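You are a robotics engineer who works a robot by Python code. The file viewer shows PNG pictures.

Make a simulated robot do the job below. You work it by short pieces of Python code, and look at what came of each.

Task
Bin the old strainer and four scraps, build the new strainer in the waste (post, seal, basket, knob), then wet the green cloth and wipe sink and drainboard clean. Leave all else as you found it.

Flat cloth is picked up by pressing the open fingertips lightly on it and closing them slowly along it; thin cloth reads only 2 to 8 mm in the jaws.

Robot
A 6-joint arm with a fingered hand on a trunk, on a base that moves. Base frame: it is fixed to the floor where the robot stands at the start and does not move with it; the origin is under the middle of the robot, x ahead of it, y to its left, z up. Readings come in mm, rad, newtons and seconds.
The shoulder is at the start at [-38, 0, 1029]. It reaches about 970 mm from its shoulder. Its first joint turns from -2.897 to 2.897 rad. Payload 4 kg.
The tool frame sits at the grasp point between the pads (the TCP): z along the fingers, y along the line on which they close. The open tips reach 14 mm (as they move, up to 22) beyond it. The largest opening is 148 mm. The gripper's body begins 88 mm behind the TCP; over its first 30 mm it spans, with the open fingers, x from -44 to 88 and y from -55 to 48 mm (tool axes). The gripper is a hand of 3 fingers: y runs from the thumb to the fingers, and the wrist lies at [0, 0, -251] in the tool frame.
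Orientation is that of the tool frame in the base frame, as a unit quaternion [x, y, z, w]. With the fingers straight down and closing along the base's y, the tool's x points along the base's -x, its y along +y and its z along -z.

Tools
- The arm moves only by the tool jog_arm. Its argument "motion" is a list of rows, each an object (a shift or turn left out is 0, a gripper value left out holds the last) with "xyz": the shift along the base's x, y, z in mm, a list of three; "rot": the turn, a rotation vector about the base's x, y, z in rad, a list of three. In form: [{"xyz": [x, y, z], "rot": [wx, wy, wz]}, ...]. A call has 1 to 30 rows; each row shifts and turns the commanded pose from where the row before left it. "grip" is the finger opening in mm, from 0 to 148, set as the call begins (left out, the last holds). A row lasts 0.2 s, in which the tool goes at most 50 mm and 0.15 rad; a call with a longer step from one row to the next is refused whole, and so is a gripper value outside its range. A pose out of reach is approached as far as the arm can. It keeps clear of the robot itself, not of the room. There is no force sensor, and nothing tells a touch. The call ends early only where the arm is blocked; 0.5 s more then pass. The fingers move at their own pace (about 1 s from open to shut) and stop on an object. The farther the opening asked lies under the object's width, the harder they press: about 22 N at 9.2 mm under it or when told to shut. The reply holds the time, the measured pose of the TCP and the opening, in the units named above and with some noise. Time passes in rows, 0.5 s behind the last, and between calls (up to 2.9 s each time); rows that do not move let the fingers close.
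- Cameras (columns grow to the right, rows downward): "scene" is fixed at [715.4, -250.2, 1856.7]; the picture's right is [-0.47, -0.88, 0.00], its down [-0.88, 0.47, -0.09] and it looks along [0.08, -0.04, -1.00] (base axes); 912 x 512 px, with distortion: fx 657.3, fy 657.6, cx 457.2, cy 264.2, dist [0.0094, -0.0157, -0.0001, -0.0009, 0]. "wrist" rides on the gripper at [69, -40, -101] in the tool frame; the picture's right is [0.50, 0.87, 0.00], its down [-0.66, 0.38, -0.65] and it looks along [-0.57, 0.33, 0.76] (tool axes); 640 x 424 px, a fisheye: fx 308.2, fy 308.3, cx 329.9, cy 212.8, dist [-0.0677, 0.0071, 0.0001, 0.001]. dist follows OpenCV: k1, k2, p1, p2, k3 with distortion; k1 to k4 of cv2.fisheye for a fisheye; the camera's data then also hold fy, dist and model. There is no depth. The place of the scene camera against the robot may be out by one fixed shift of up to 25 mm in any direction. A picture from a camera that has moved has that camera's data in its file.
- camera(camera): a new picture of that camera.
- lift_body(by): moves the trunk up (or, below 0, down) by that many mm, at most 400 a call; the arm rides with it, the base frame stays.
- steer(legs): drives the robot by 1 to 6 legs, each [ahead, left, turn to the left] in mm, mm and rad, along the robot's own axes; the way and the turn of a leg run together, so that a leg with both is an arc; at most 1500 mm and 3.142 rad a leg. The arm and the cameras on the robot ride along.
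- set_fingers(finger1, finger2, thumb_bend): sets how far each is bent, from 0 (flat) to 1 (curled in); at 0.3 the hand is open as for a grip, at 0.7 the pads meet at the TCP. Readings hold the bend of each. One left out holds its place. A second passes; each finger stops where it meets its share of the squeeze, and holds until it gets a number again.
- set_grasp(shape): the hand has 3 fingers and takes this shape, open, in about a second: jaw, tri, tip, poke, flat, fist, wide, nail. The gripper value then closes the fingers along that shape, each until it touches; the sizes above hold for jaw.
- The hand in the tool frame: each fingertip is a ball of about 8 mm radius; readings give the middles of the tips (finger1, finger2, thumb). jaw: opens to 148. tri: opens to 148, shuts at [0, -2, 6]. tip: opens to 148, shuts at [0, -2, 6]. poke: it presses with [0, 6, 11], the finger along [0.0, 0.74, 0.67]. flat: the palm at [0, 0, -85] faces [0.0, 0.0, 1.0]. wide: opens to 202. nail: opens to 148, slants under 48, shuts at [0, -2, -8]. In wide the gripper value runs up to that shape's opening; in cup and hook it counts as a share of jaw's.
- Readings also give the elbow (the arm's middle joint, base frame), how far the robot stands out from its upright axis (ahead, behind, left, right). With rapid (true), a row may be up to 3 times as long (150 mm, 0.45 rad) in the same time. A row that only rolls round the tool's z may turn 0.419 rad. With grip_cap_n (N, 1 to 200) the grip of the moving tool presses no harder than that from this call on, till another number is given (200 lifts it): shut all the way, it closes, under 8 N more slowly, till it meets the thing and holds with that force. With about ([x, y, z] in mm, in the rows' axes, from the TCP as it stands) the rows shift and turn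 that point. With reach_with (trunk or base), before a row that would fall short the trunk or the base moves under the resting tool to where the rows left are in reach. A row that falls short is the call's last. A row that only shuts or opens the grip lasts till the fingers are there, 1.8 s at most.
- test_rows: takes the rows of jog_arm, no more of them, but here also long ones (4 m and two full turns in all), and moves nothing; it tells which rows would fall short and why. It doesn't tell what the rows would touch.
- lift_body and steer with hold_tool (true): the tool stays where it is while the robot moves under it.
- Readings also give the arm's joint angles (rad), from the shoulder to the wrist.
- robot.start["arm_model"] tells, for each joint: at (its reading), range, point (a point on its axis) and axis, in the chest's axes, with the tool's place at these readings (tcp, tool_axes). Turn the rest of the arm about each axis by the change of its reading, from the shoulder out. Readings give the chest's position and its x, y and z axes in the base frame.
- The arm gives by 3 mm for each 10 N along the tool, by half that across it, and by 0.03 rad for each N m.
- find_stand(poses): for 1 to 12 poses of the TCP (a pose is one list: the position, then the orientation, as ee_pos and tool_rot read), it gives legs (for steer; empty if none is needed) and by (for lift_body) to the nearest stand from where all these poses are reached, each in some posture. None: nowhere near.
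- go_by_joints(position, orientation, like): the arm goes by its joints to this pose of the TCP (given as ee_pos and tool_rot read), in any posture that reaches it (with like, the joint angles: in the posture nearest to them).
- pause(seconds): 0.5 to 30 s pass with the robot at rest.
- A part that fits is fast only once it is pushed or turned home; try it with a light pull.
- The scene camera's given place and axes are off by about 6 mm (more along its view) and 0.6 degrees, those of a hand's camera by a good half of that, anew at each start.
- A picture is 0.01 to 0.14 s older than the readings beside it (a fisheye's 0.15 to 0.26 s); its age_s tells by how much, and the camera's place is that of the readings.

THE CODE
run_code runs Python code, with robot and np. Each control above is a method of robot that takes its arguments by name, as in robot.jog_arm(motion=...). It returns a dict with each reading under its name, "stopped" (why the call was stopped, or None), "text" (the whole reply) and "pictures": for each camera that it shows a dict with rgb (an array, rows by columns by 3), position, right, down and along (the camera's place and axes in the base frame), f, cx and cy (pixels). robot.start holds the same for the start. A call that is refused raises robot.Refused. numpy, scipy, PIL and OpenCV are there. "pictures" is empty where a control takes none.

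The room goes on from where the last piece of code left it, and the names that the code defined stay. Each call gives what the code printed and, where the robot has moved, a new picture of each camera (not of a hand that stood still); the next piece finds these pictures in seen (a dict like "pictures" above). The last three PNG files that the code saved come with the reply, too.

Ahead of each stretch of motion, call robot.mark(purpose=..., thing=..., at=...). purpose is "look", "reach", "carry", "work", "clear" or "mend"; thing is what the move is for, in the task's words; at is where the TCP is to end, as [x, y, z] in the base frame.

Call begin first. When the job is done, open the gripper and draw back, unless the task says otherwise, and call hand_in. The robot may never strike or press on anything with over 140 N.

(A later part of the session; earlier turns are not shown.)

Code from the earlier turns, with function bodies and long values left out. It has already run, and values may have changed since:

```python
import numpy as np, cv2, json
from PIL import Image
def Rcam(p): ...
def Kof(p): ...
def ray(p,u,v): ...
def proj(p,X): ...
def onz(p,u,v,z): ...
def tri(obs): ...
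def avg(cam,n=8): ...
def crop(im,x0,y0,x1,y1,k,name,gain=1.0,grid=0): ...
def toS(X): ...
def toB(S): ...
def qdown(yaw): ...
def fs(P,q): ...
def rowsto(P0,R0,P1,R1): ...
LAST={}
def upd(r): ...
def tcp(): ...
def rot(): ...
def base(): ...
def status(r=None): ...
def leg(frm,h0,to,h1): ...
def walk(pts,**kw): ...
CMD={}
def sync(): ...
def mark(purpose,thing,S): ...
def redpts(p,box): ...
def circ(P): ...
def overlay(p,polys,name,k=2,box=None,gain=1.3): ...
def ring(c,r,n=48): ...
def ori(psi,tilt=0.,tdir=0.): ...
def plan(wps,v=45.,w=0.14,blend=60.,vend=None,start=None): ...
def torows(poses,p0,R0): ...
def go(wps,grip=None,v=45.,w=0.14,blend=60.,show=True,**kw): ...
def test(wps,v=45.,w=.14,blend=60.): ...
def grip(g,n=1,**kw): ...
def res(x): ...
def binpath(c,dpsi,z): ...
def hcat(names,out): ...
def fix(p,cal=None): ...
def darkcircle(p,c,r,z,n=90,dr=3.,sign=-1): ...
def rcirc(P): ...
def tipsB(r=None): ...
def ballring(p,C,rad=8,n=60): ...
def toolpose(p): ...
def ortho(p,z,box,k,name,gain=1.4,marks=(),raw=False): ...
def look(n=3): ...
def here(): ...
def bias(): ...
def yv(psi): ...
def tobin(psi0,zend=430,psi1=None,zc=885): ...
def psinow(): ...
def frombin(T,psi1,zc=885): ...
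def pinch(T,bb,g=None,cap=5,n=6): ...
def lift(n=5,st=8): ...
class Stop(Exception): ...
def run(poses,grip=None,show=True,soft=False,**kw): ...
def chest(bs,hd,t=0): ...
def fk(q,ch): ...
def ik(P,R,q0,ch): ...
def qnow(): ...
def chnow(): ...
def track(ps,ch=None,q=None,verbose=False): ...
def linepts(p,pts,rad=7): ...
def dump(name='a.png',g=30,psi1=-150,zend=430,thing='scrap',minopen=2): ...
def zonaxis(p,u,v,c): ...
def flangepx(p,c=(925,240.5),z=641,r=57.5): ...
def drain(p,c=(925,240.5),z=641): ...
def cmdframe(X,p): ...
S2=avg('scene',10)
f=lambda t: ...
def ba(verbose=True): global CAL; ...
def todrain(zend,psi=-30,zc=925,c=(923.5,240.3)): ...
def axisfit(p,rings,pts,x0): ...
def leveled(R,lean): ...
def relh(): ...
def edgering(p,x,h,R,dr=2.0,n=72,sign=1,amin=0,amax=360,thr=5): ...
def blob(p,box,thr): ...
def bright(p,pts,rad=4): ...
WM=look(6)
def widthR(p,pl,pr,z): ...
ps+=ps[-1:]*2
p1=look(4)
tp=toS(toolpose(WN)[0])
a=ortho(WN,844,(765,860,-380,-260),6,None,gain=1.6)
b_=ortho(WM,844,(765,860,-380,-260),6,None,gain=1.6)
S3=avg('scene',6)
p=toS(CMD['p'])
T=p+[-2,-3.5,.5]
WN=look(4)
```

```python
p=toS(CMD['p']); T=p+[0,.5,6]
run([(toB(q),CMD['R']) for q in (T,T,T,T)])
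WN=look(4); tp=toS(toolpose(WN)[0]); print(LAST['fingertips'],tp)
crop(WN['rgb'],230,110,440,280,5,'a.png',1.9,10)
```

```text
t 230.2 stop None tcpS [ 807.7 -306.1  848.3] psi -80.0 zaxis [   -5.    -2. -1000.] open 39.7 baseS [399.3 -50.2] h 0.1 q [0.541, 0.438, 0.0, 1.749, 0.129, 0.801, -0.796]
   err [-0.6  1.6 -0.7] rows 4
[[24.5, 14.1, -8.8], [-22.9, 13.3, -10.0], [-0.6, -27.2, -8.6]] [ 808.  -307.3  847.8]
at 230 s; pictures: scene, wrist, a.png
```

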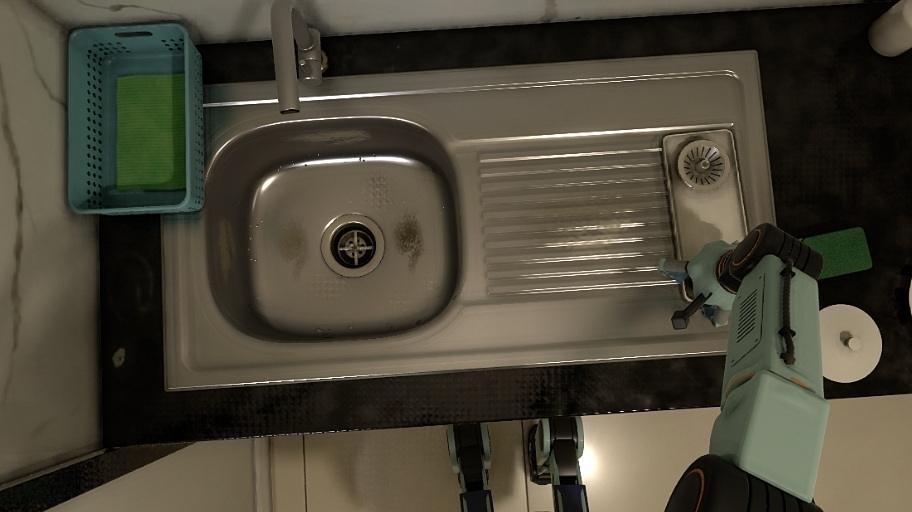

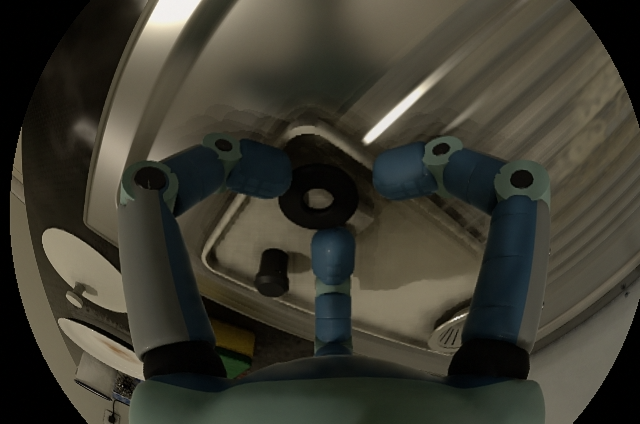

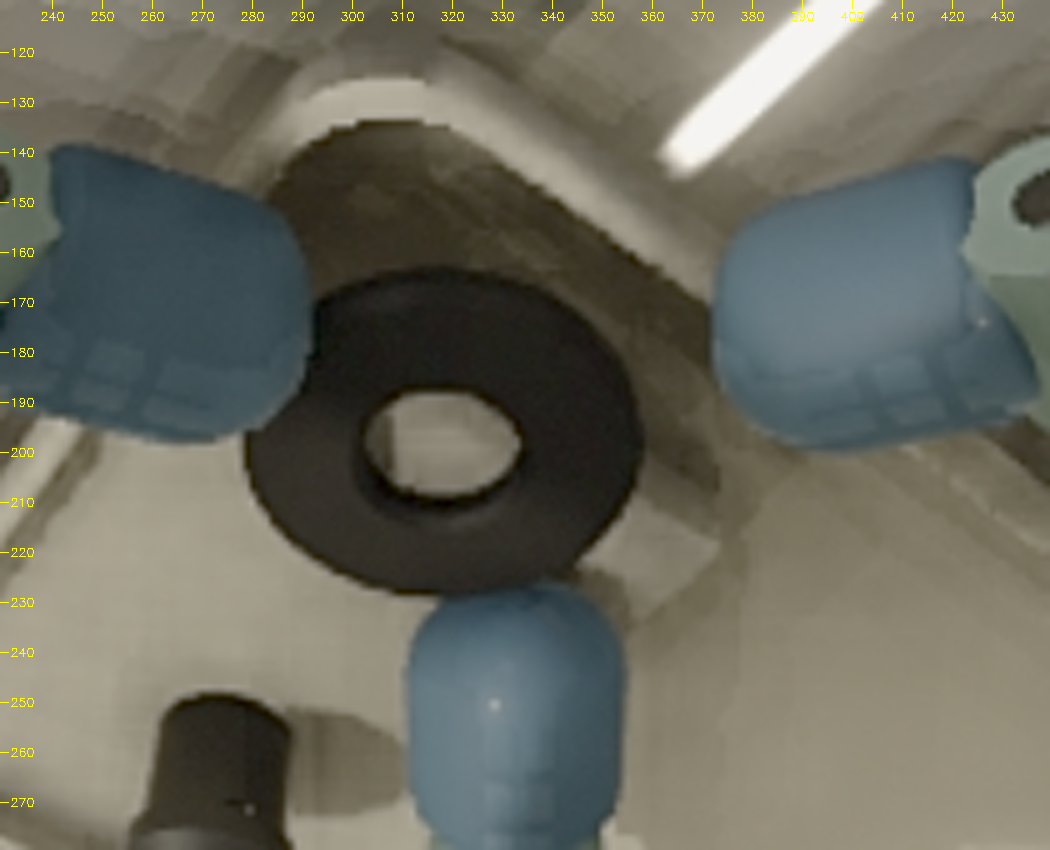

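```python
p=toS(CMD['p']); T=p+[0,0,10]; mark('mend','seal',T)
run([(toB(q),CMD['R']) for q in (p+[0,0,4],T,T,T,T,T)],grip=46)
WN=look(6); tp=toS(toolpose(WN)[0]); print(LAST['fingertips'],tp)
crop(WN['rgb'],230,100,440,280,5,'a.png',1.9,10)
_=ortho(WN,845.5,(765,860,-380,-260),8,'b.png',gain=1.8)
```

```text
t 231.5 stop None tcpS [ 807.  -306.3  857. ] psi -80.0 zaxis [   -5.    -2. -1000.] open 47.3 baseS [399.3 -50.2] h 0.1 q [0.545, 0.422, 0.0, 1.742, 0.127, 0.822, -0.794]
   err [-1.3  1.4 -2. ] rows 6
[[26.0, 14.9, -8.1], [-26.2, 14.8, -7.3], [-1.2, -31.1, -8.0]] [ 809.  -306.5  857.3]
at 232 s; pictures: scene, wrist, a.png, b.png
```

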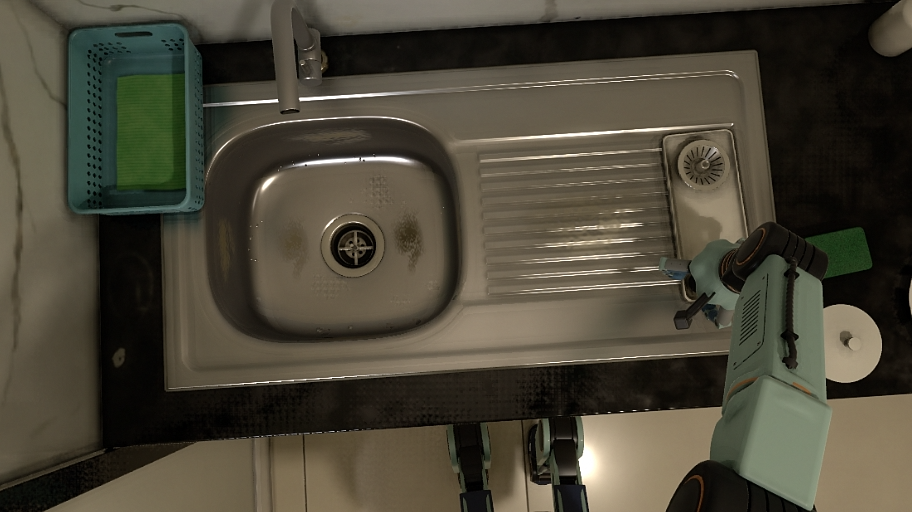

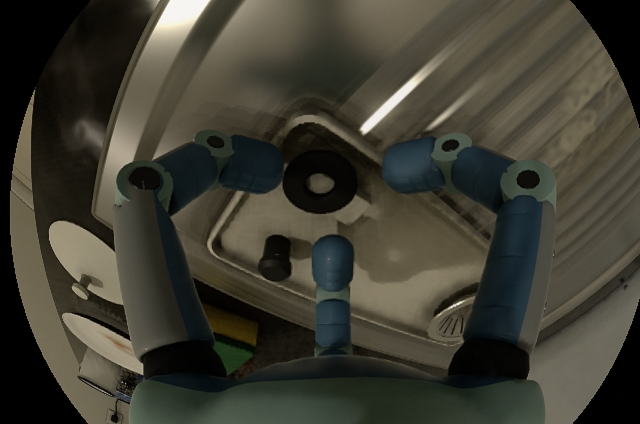

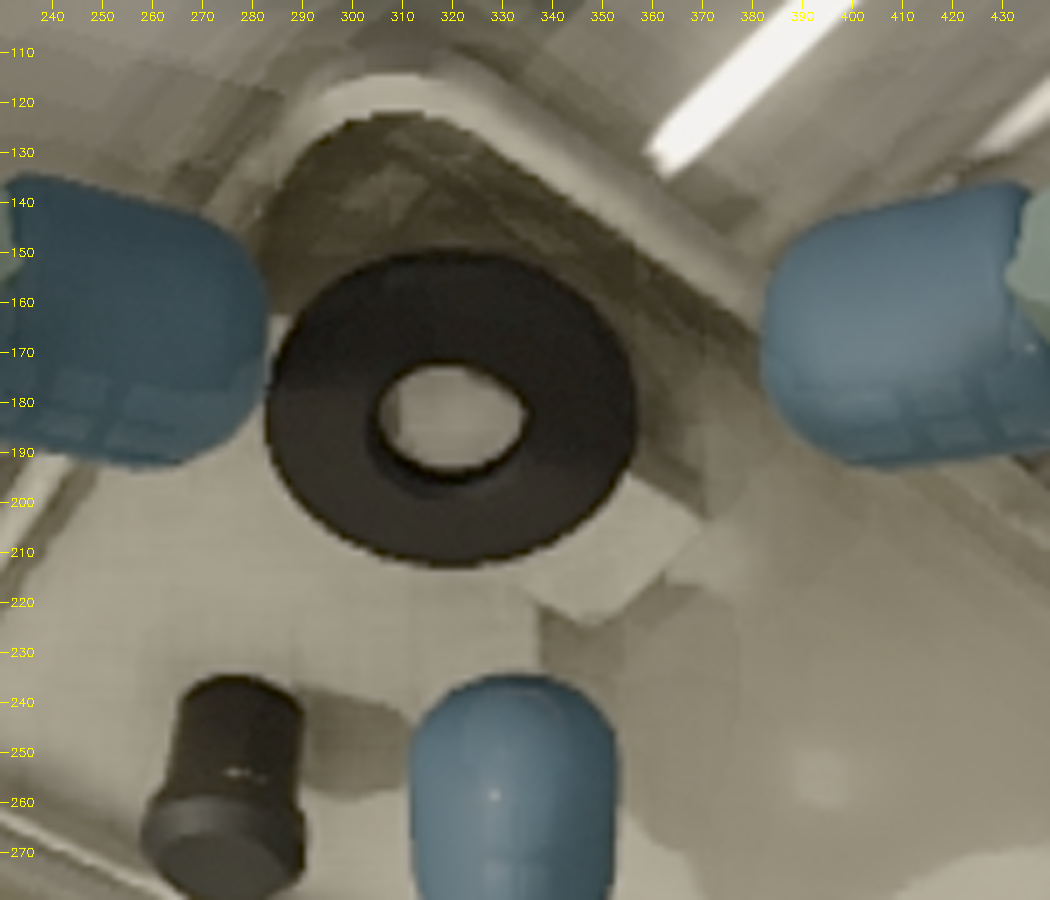

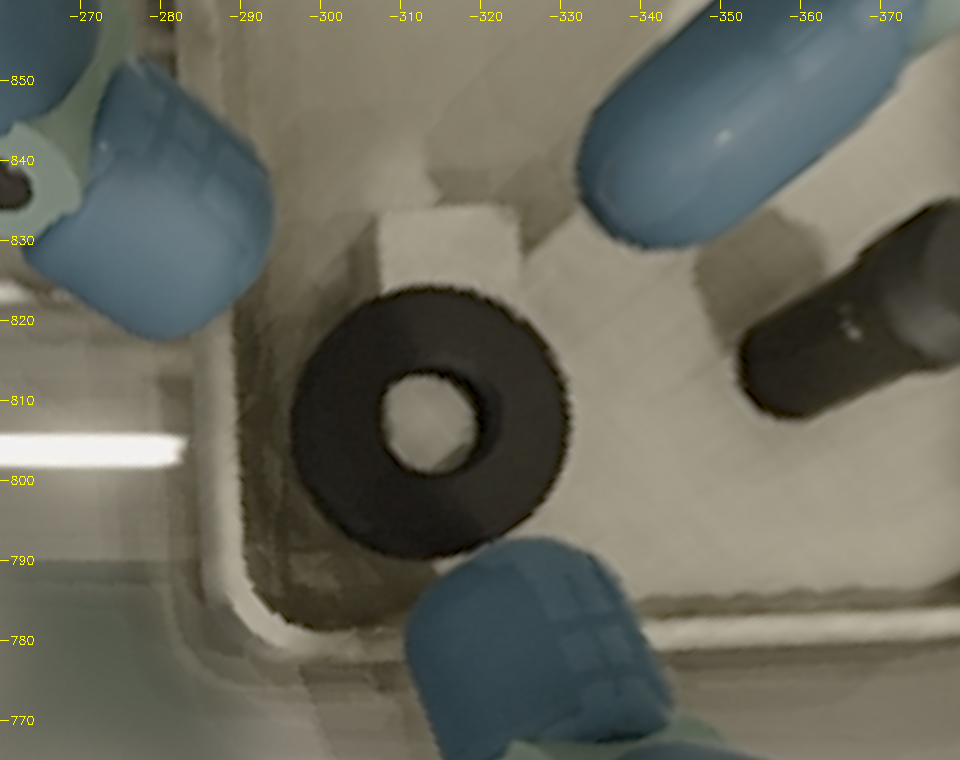

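```python
T=cmdframe(np.array([807,-313.8,848.0]),WN); print(T); mark('reach','seal',T)
run([(toB(q),ori(-80)) for q in (T+[1,3,9],T+[0,0,8],T+[0,0,4],T+[0,0,1],T,T,T)],grip=42)
WN=look(4); tp=toS(toolpose(WN)[0]); print(LAST['fingertips'],tp)
crop(WN['rgb'],230,110,440,280,5,'a.png',1.9,10)
```

```text
[ 806.3 -315.   849.7]
t 233.0 stop None tcpS [ 804.8 -314.9  848.4] psi -80.0 zaxis [   -5.    -2. -1000.] open 41.0 baseS [399.3 -50.2] h 0.1 q [0.557, 0.443, 0.0, 1.74, 0.131, 0.806, -0.813]
   err [-1.5  0.2 -1.3] rows 7
[[25.0, 13.2, -8.5], [-24.9, 14.0, -9.5], [0.1, -30.0, -8.1]] [ 807.  -314.9  849.3]
at 233 s; pictures: scene, wrist, a.png
```

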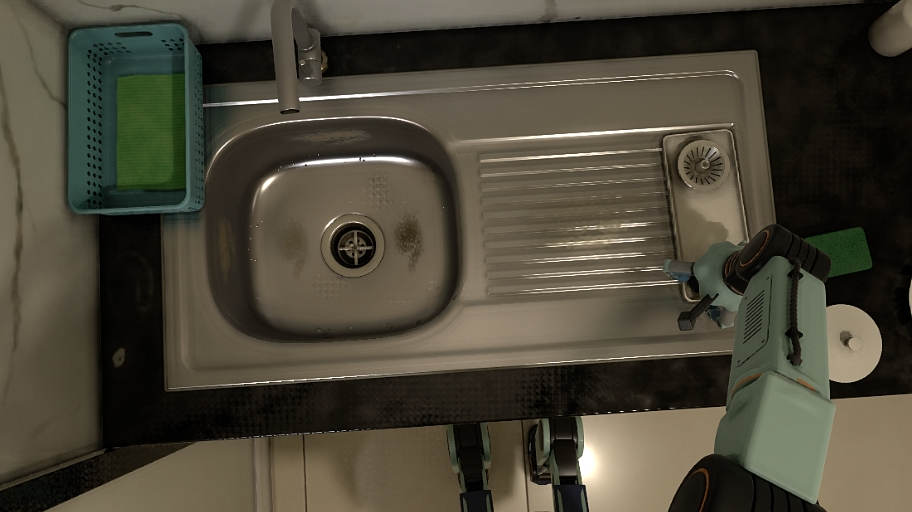

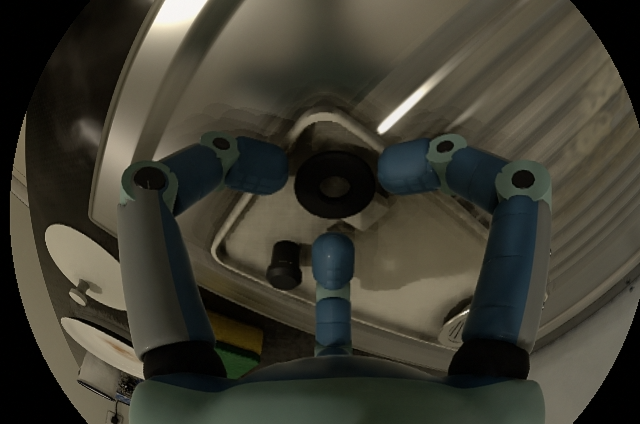

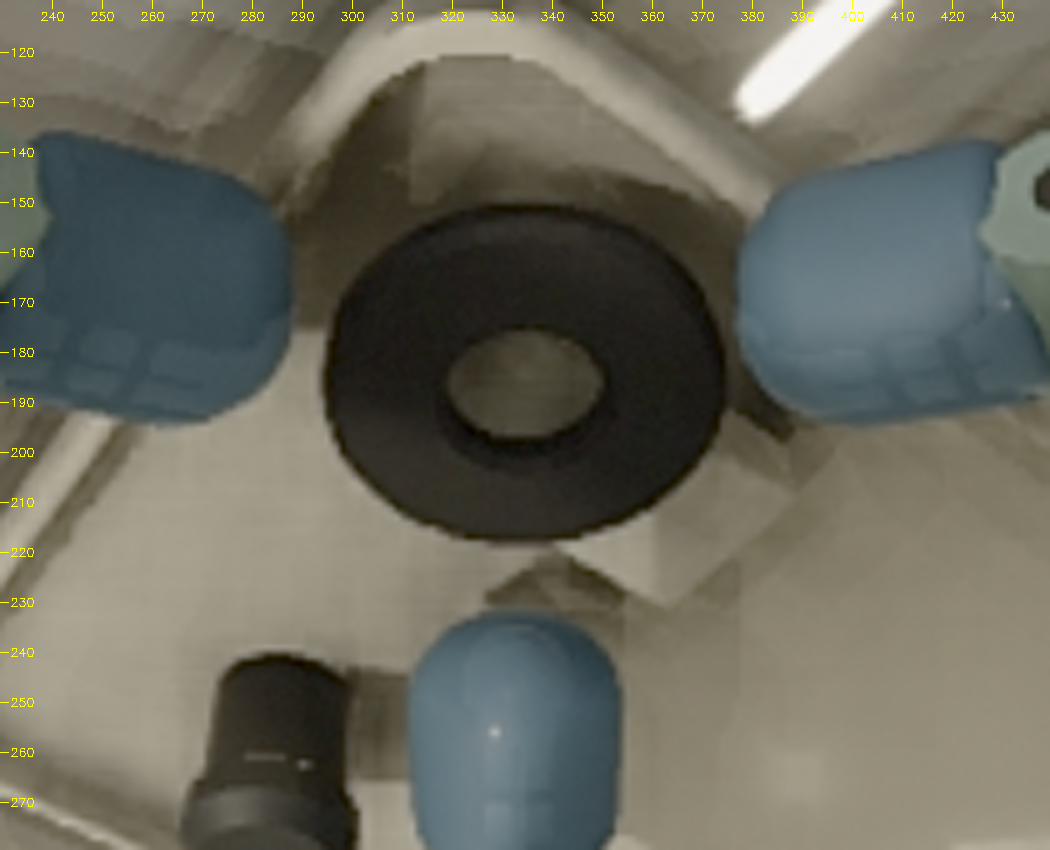

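```python
import inspect
status()
```

```text
t 233.0 stop None tcpS [ 804.8 -314.9  848.4] psi -80.0 zaxis [   -5.    -2. -1000.] open 41.0 baseS [399.3 -50.2] h 0.1 q [0.557, 0.443, 0.0, 1.74, 0.131, 0.806, -0.813]
at 233 s; pictures: none, as the robot has not moved
```

```python
p=look(4); crop(p['rgb'],200,130,470,340,4,'w.png',gain=1.3,grid=20)
s=avg('scene',6); crop(s['rgb'],0,0,912,512,1.5,'s.png',gain=1.2)
print(here(), toS(CMD['p']), LAST['fingertips'])
```

```text
(array([ 807. , -314.9,  849.3]), Rotation.from_matrix(array([[ 0.3,  1. , -0. ],
                            [ 1. , -0.3,  0. ],
                            [-0. , -0. , -1. ]]))) [ 806.3 -315.   849.7] [[25.0, 13.2, -8.5], [-24.9, 14.0, -9.5], [0.1, -30.0, -8.1]]
at 233 s; pictures: w.png, s.png
```

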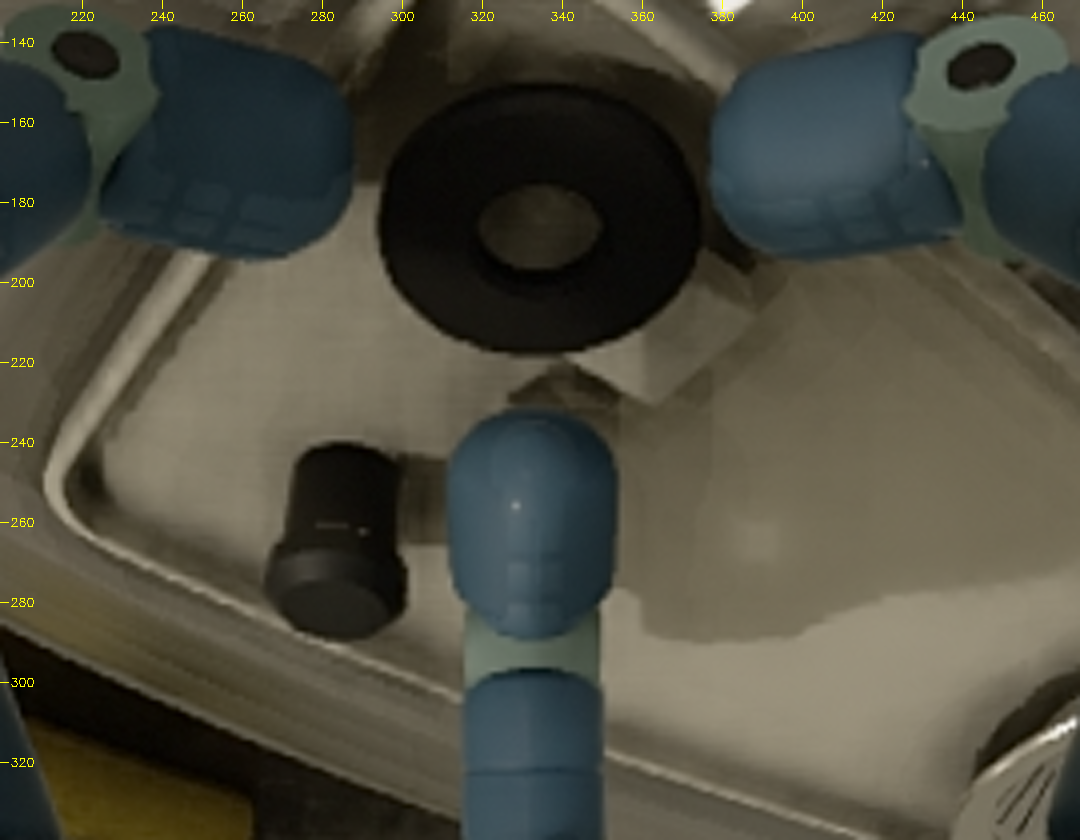

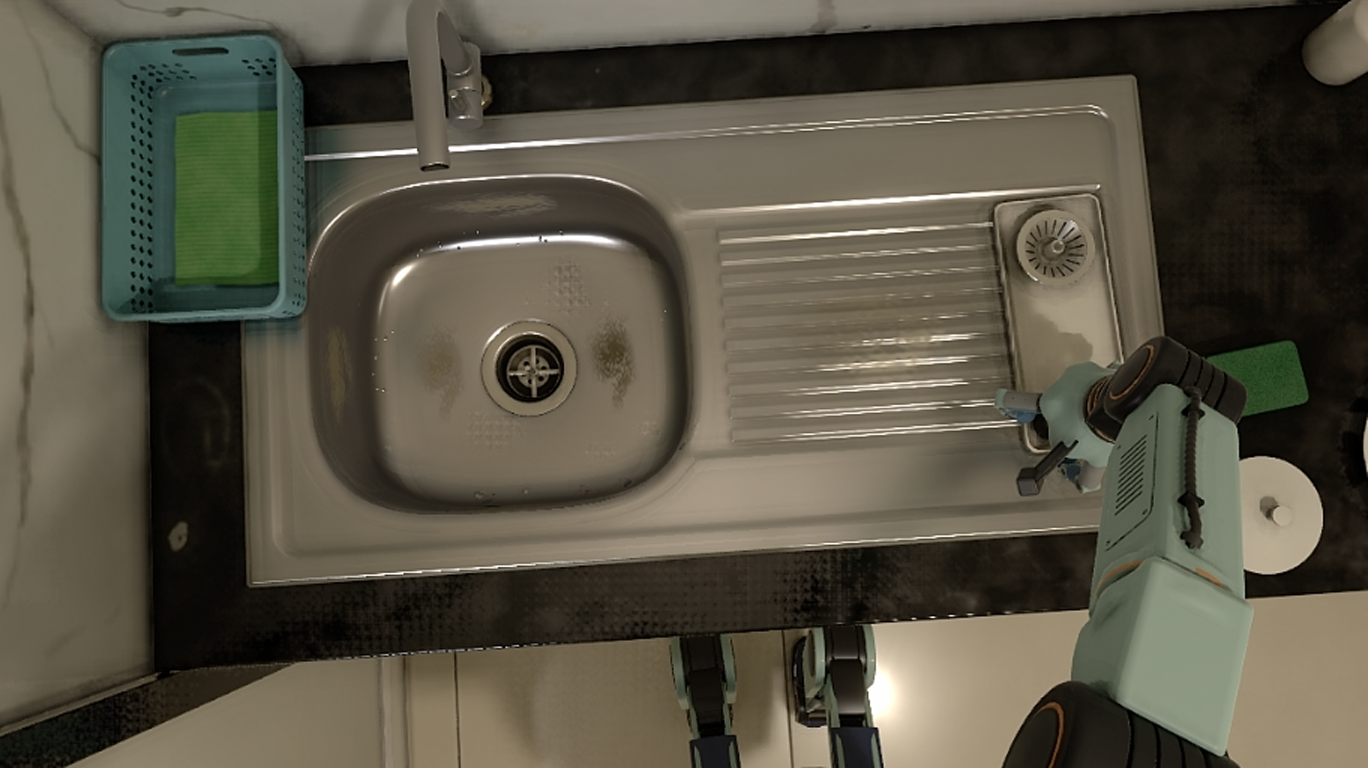

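```python
mark('reach','seal',[806.3,-315,848.5])
P=toB([806.3,-315,848.5])
run([(P,CMD['R'])]*8,grip=0,grip_cap_n=7)
print(LAST['opening'],LAST['fingertips'],LAST['bend'])
p=look(3); crop(p['rgb'],200,130,470,340,4,'w.png',gain=1.3,grid=20)
```

```text
t 234.7 stop None tcpS [ 806.  -314.1  847.8] psi -80.0 zaxis [   -5.    -2. -1000.] open 28.5 baseS [399.3 -50.2] h 0.1 q [0.557, 0.443, 0.0, 1.74, 0.131, 0.805, -0.813]
   err [-0.3  0.9 -0.7] rows 8
28.5 [[17.8, 10.9, -9.1], [-17.2, 10.0, -10.3], [-0.2, -24.0, -8.4]] [0.68, 0.69, 0.54]
at 235 s; pictures: scene, wrist, w.png
```

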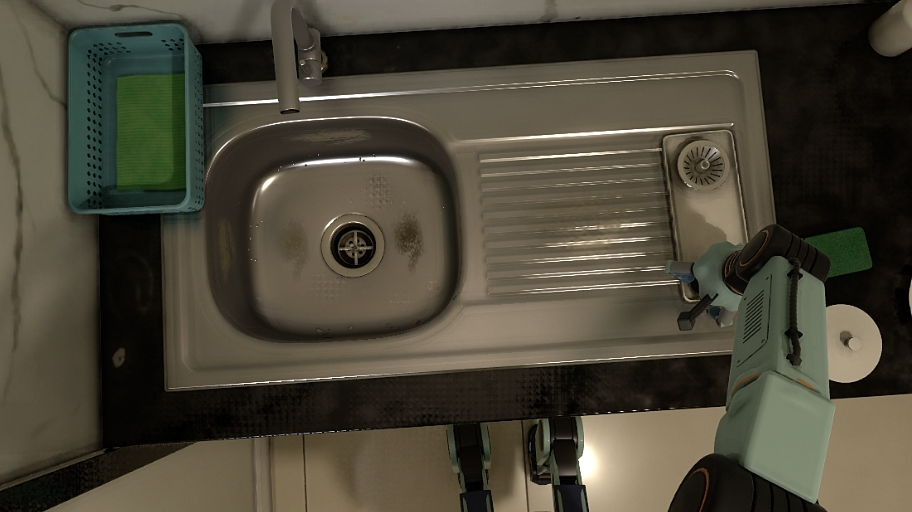

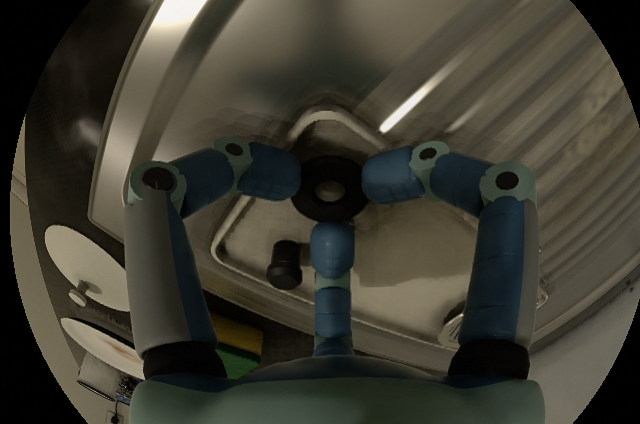

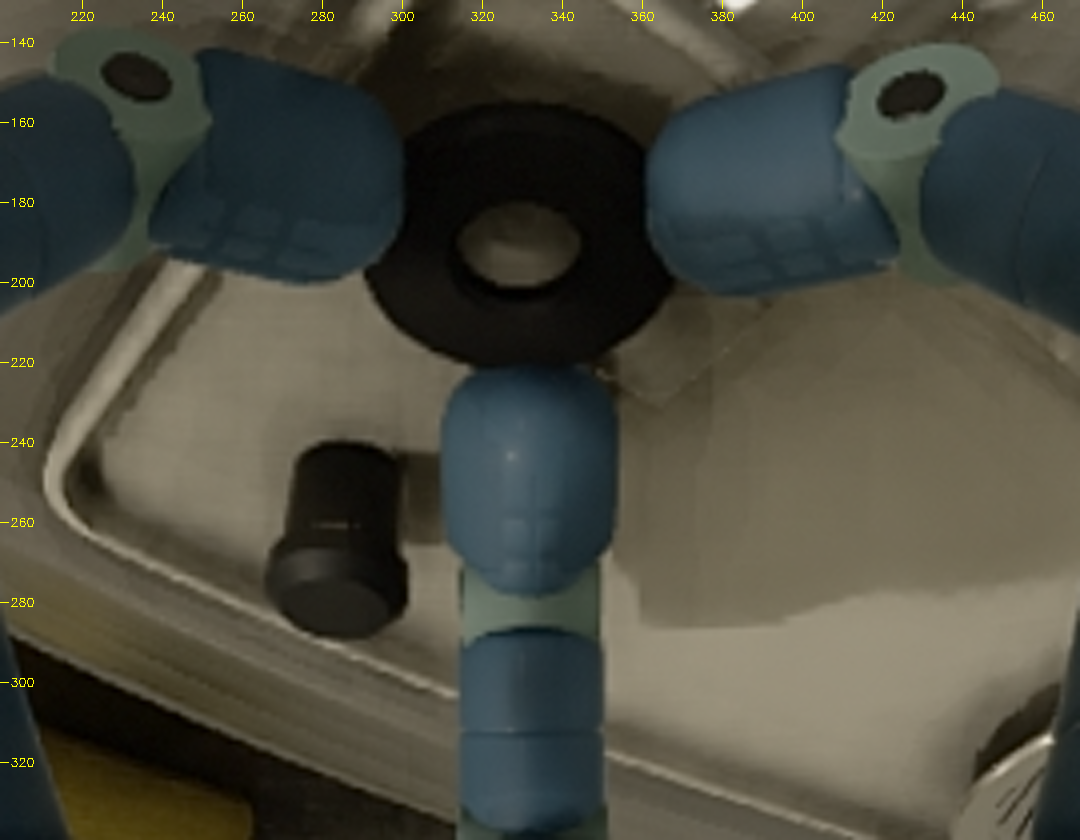

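```python
mark('carry','seal',[806.3,-315,873])
lift(3,8)
p=look(3); crop(p['rgb'],200,130,470,340,4,'w.png',gain=1.3,grid=20)
```

```text
lifted 28.5 [[17.8, 10.9, -9.1], [-17.2, 10.0, -10.3], [-0.2, -24.0, -8.4]]
at 236 s; pictures: scene, wrist, w.png
```

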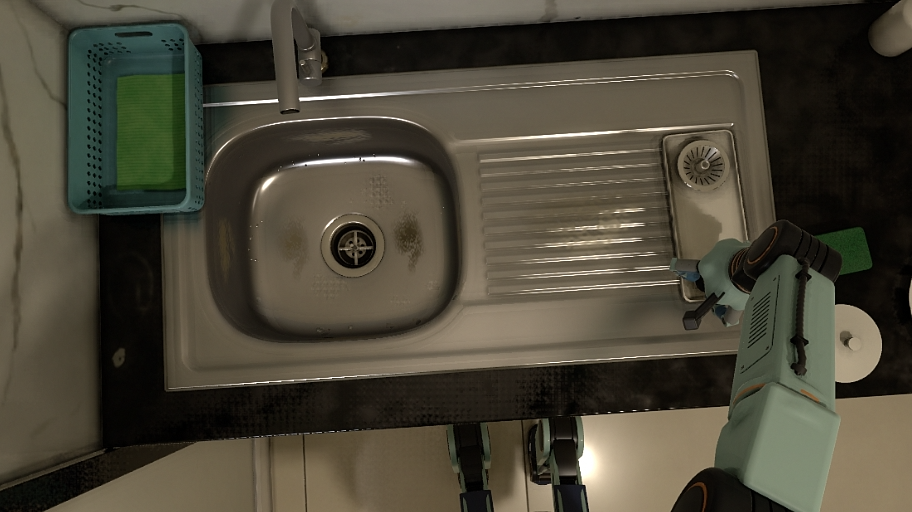

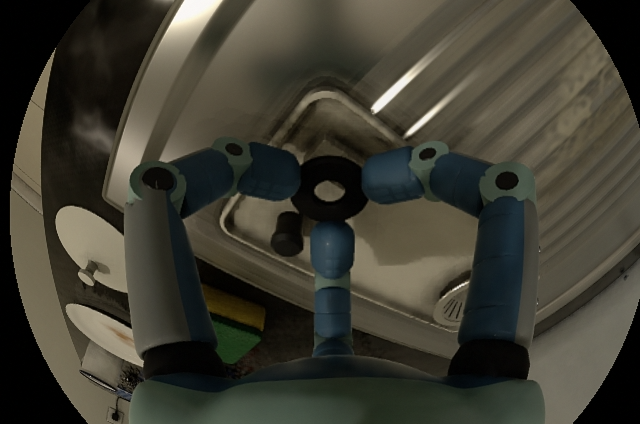

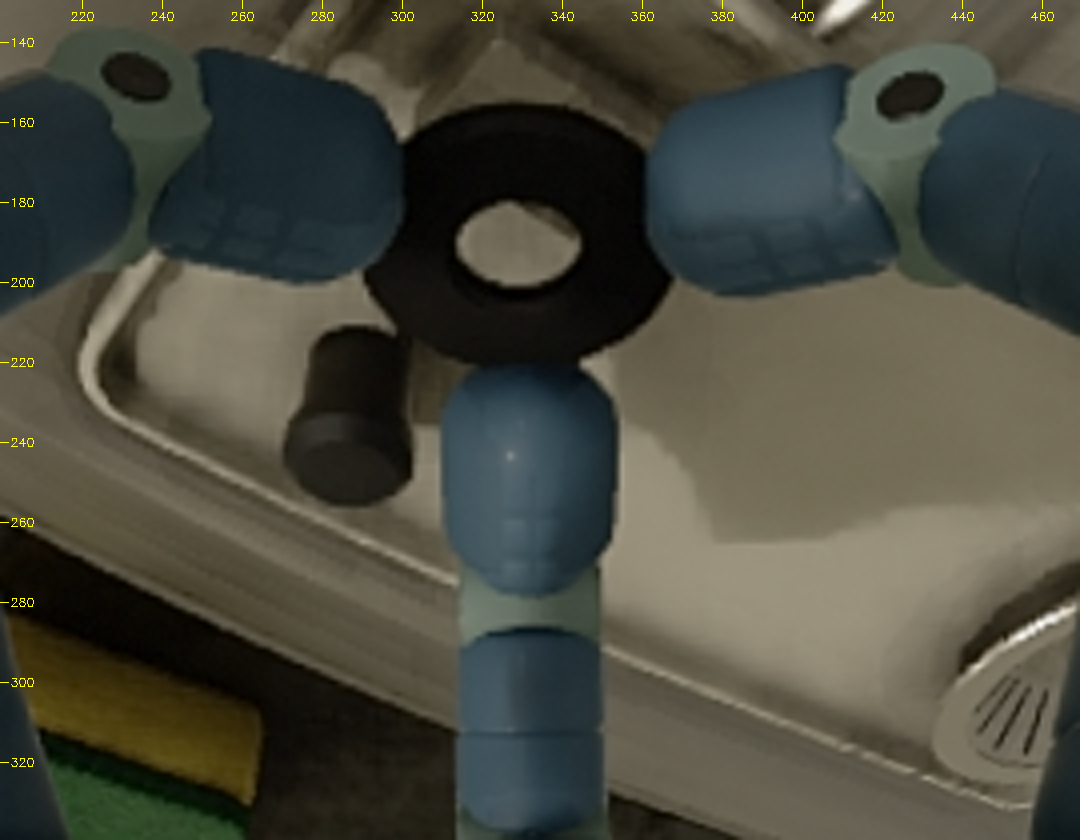

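```python
PK1=p
F=fix(p); P,R=toolpose(p)
def intool(p,px,z):
    F=fix(p);P,R=toolpose(p); o=R.inv().apply(F['position']-P); d=R.inv().apply(ray(F,*px)); return o+d*(z-o[2])/d[2]
for z in (1,3,5): print(z,intool(p,(329,190.5),z), np.linalg.norm(intool(p,(313.3,190.5),z)-intool(p,(344.8,190.5),z)))
wps=[([812,-290,915],ori(-78)),([905,170,925],ori(-30)),([923.5,240.3,800],ori(-30)),([923.5,240.3,676],ori(-30),35)]
ps=plan(wps); track(ps,verbose=True)
mark('carry','seal',[923.5,240.3,676])
run(ps+[ps[-1]]*2)
p=look(3); crop(p['rgb'],200,110,470,320,4,'w.png',gain=1.3,grid=20)
```

```text
1 [-1.  -1.3  1. ] 13.066832590019827
3 [-2.3 -0.6  3. ] 13.32098394869749
5 [-3.6  0.2  5. ] 13.575135307375158
rows 19 err 0.0 margin [2.32, 1.06, 0.77, 2.74, 0.94, 2.2] maxstep [0.1, 0.09, 0.09, 0.02, 0.05, 0.04] end [-0.47, 1.0, 1.18, -0.12, 0.8, -0.5]
t 240.1 stop None tcpS [922.6 241.5 676.1] psi -29.8 zaxis [   -0.    -2. -1000.] open 28.6 baseS [399.3 -50.2] h 0.1 q [-0.471, 1.0, 0.0, 1.171, -0.119, 0.808, -0.501]
   err [-0.9  1.2  0.1] rows 21
at 240 s; pictures: scene, wrist, w.png
```

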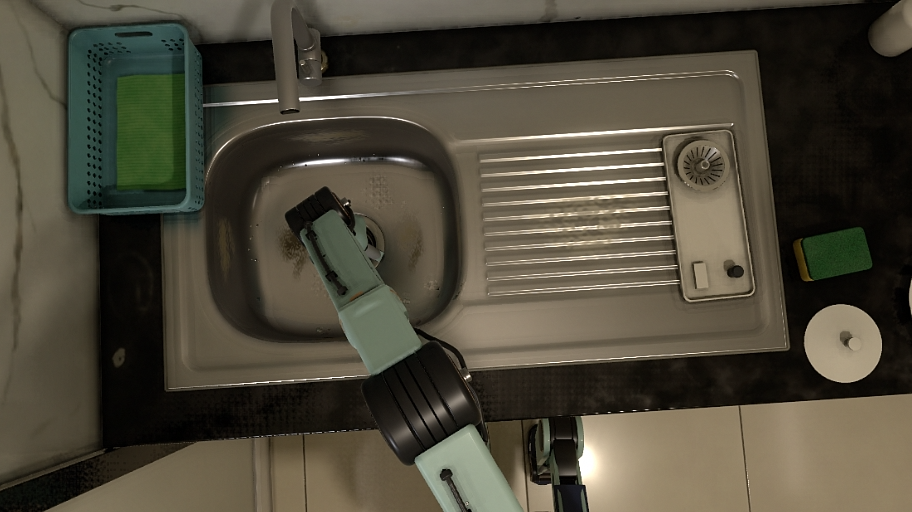

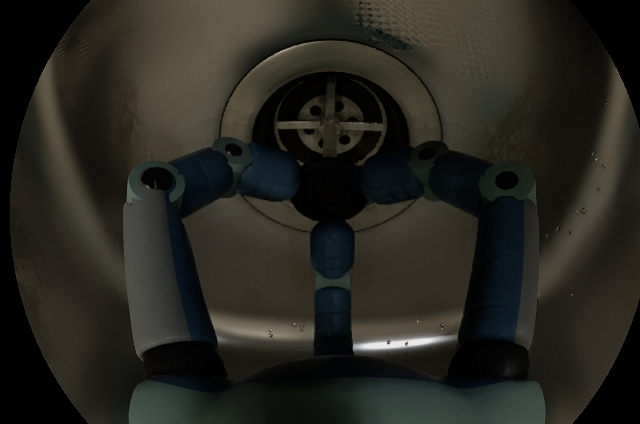

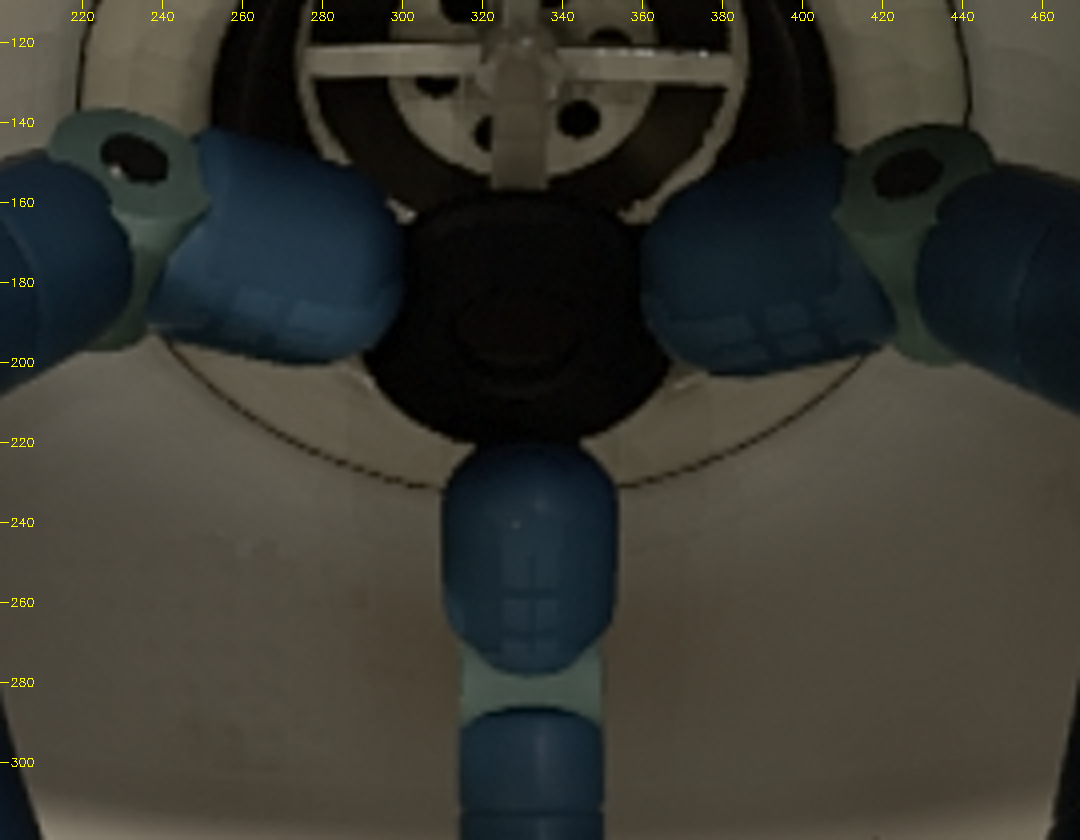

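```python
X,n,sd=drain(p); P,R=toolpose(p); print('drain',X,n,sd,'cmd',cmdframe(X,p),'tool',toS(P))
top=X+[0,0,11.6]
print('post top px',proj(fix(p),toB(top)), 'in tool',R.inv().apply(toB(top)-P))
for z in (1,2,3): 
    h=intool(p,(329,190.5),z); print(z,h,'hole - post',toS(P+R.apply(h))-top)
crop(p['rgb'],260,60,400,230,6,'w.png',gain=2.0,grid=20)
s=avg('scene',6); crop(s['rgb'],650,110,790,320,5,'s.png',gain=1.2,grid=20); S3=s
```

```text
drain [922.6 240.6 641.1] 128 0.09341300023184834 cmd [923.7 239.1 641.6] tool [922.3 241.8 675.5]
post top px [[330.1 163. ]] in tool [-0.8 -1.  22.8]
1 [-1.  -1.3  1. ] hole - post [ 0.  -0.4 21.8]
2 [-1.7 -0.9  2. ] hole - post [ 0.8 -0.4 20.8]
3 [-2.3 -0.6  3. ] hole - post [ 1.5 -0.4 19.8]
at 240 s; pictures: w.png, s.png
```

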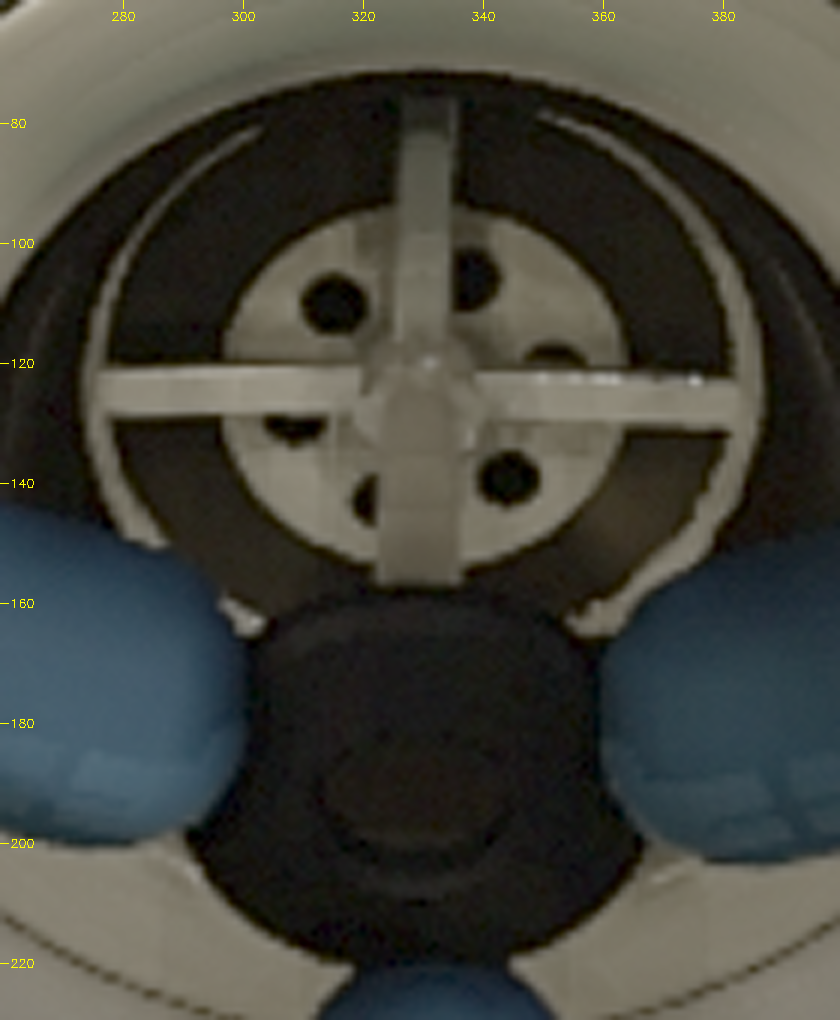

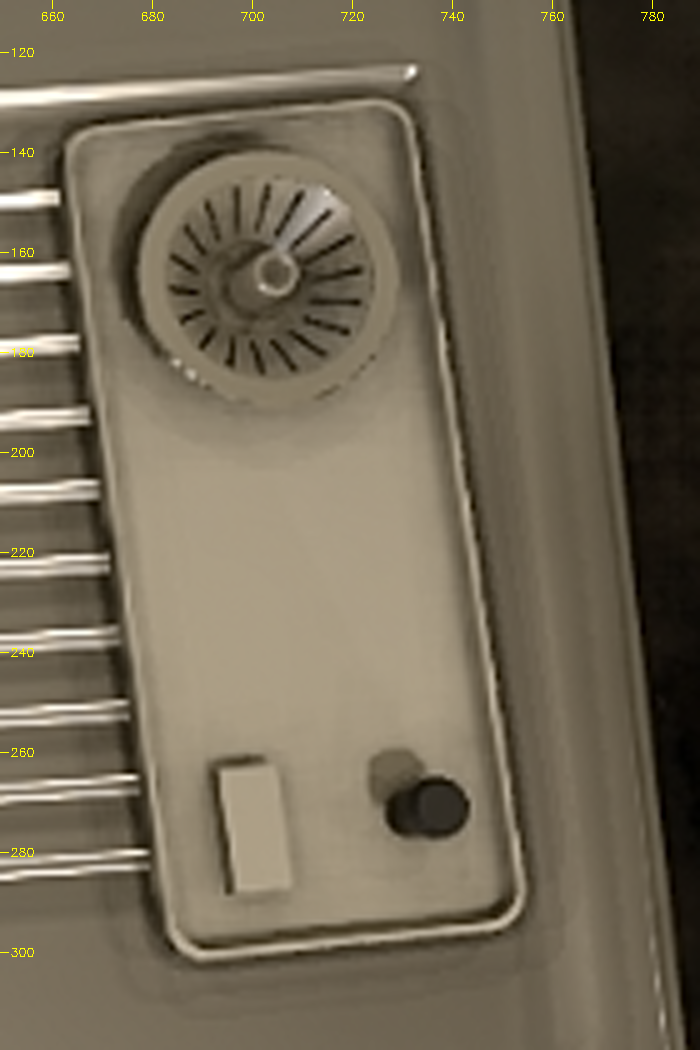

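```python
mark('carry','seal',[922.9,240.6,646])
ps=plan([([922.9,240.6,662],ori(-30),12),([922.9,240.6,646],ori(-30),6)],blend=3)
run(ps+[ps[-1]]*2)
p=look(3); crop(p['rgb'],240,110,420,290,5,'w.png',gain=2.0,grid=20)
X,n,sd=drain(p); P,R=toolpose(p); print('rel',toS(P)-X,n,sd)
```

```text
t 241.6 stop None tcpS [921.8 241.5 646.5] psi -29.8 zaxis [   -0.    -2. -1000.] open 28.6 baseS [399.3 -50.2] h 0.1 q [-0.468, 1.056, 0.0, 1.148, -0.122, 0.773, -0.499]
   err [-1.1  0.9  0.5] rows 7
rel [-2.1  0.1  4.5] 139 0.1269126820076158
at 242 s; pictures: scene, wrist, w.png
```

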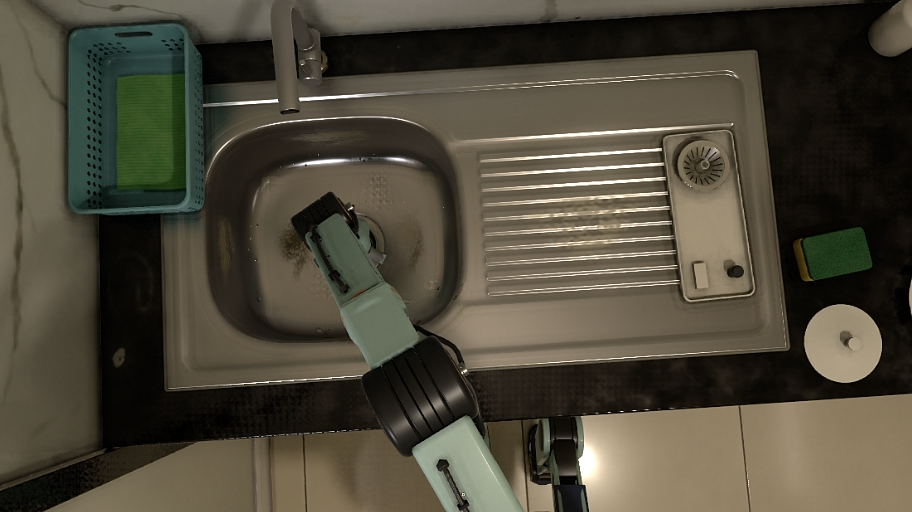

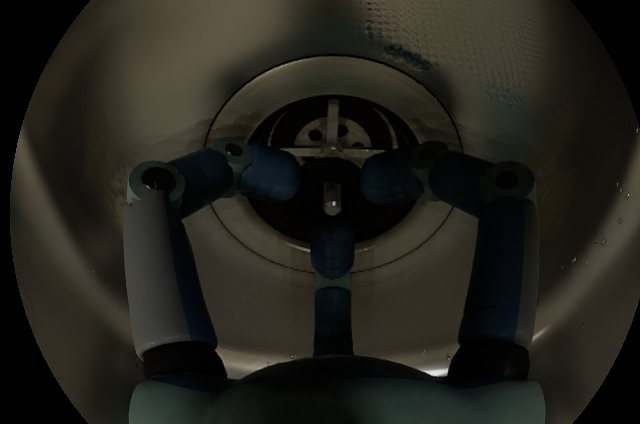

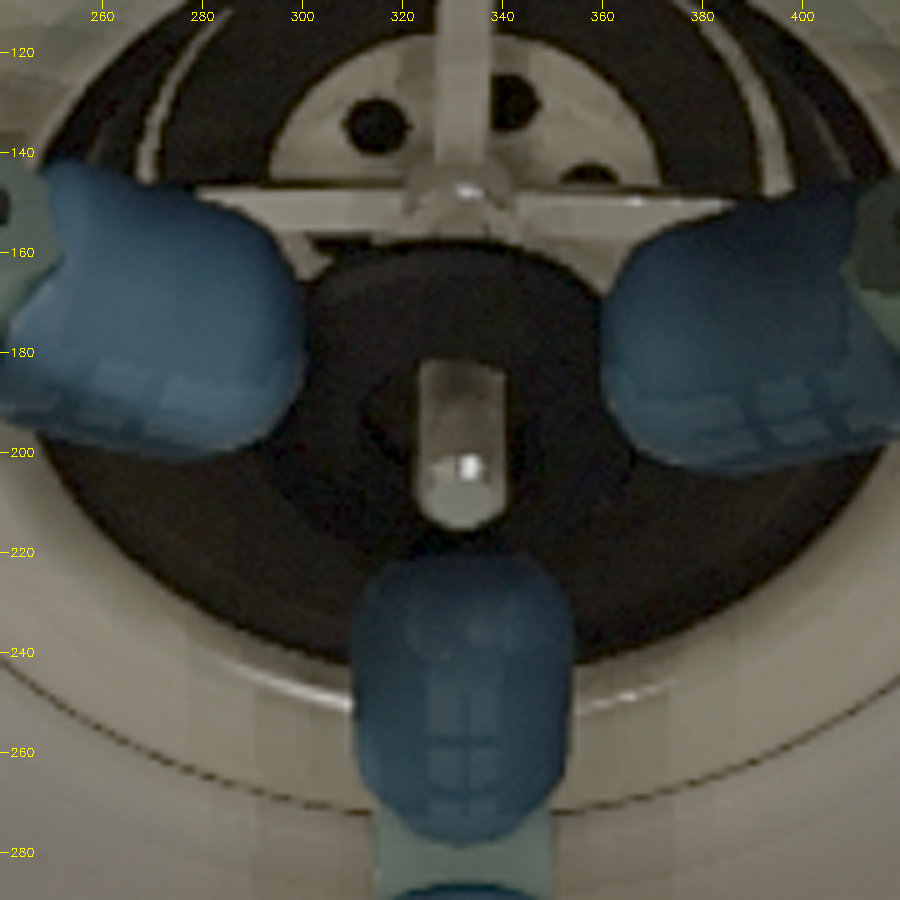

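```python
P,R=toolpose(p)
top=intool(p,(332,208.5),-7.1); h=intool(p,(329,190.5),2.0)
print(top,h,'post-hole',toS(R.apply(top-h)))
dd=toS(R.apply(top-h)); dd[2]=0
Pn=toS(CMD['p'])+np.clip(dd,-1.5,1.5)+[0,0,-0.7]
run([(toB(Pn),CMD['R'])]*2,show=False)
mark('clear','seal',Pn)
grip(44,n=7,grip_cap_n=200)
p=look(3); crop(p['rgb'],240,80,420,260,5,'w.png',gain=2.0,grid=20)
```

```text
[-3.   1.2 -7.1] [-1.7 -0.9  2. ] post-hole [2.2 1.2 9.1]
open 46.4 [[25.2, 15.6, -7.6], [-25.7, 13.6, -9.1], [0.0, -29.4, -8.0]] [0.62, 0.62, 0.51] None
at 244 s; pictures: scene, wrist, w.png
```

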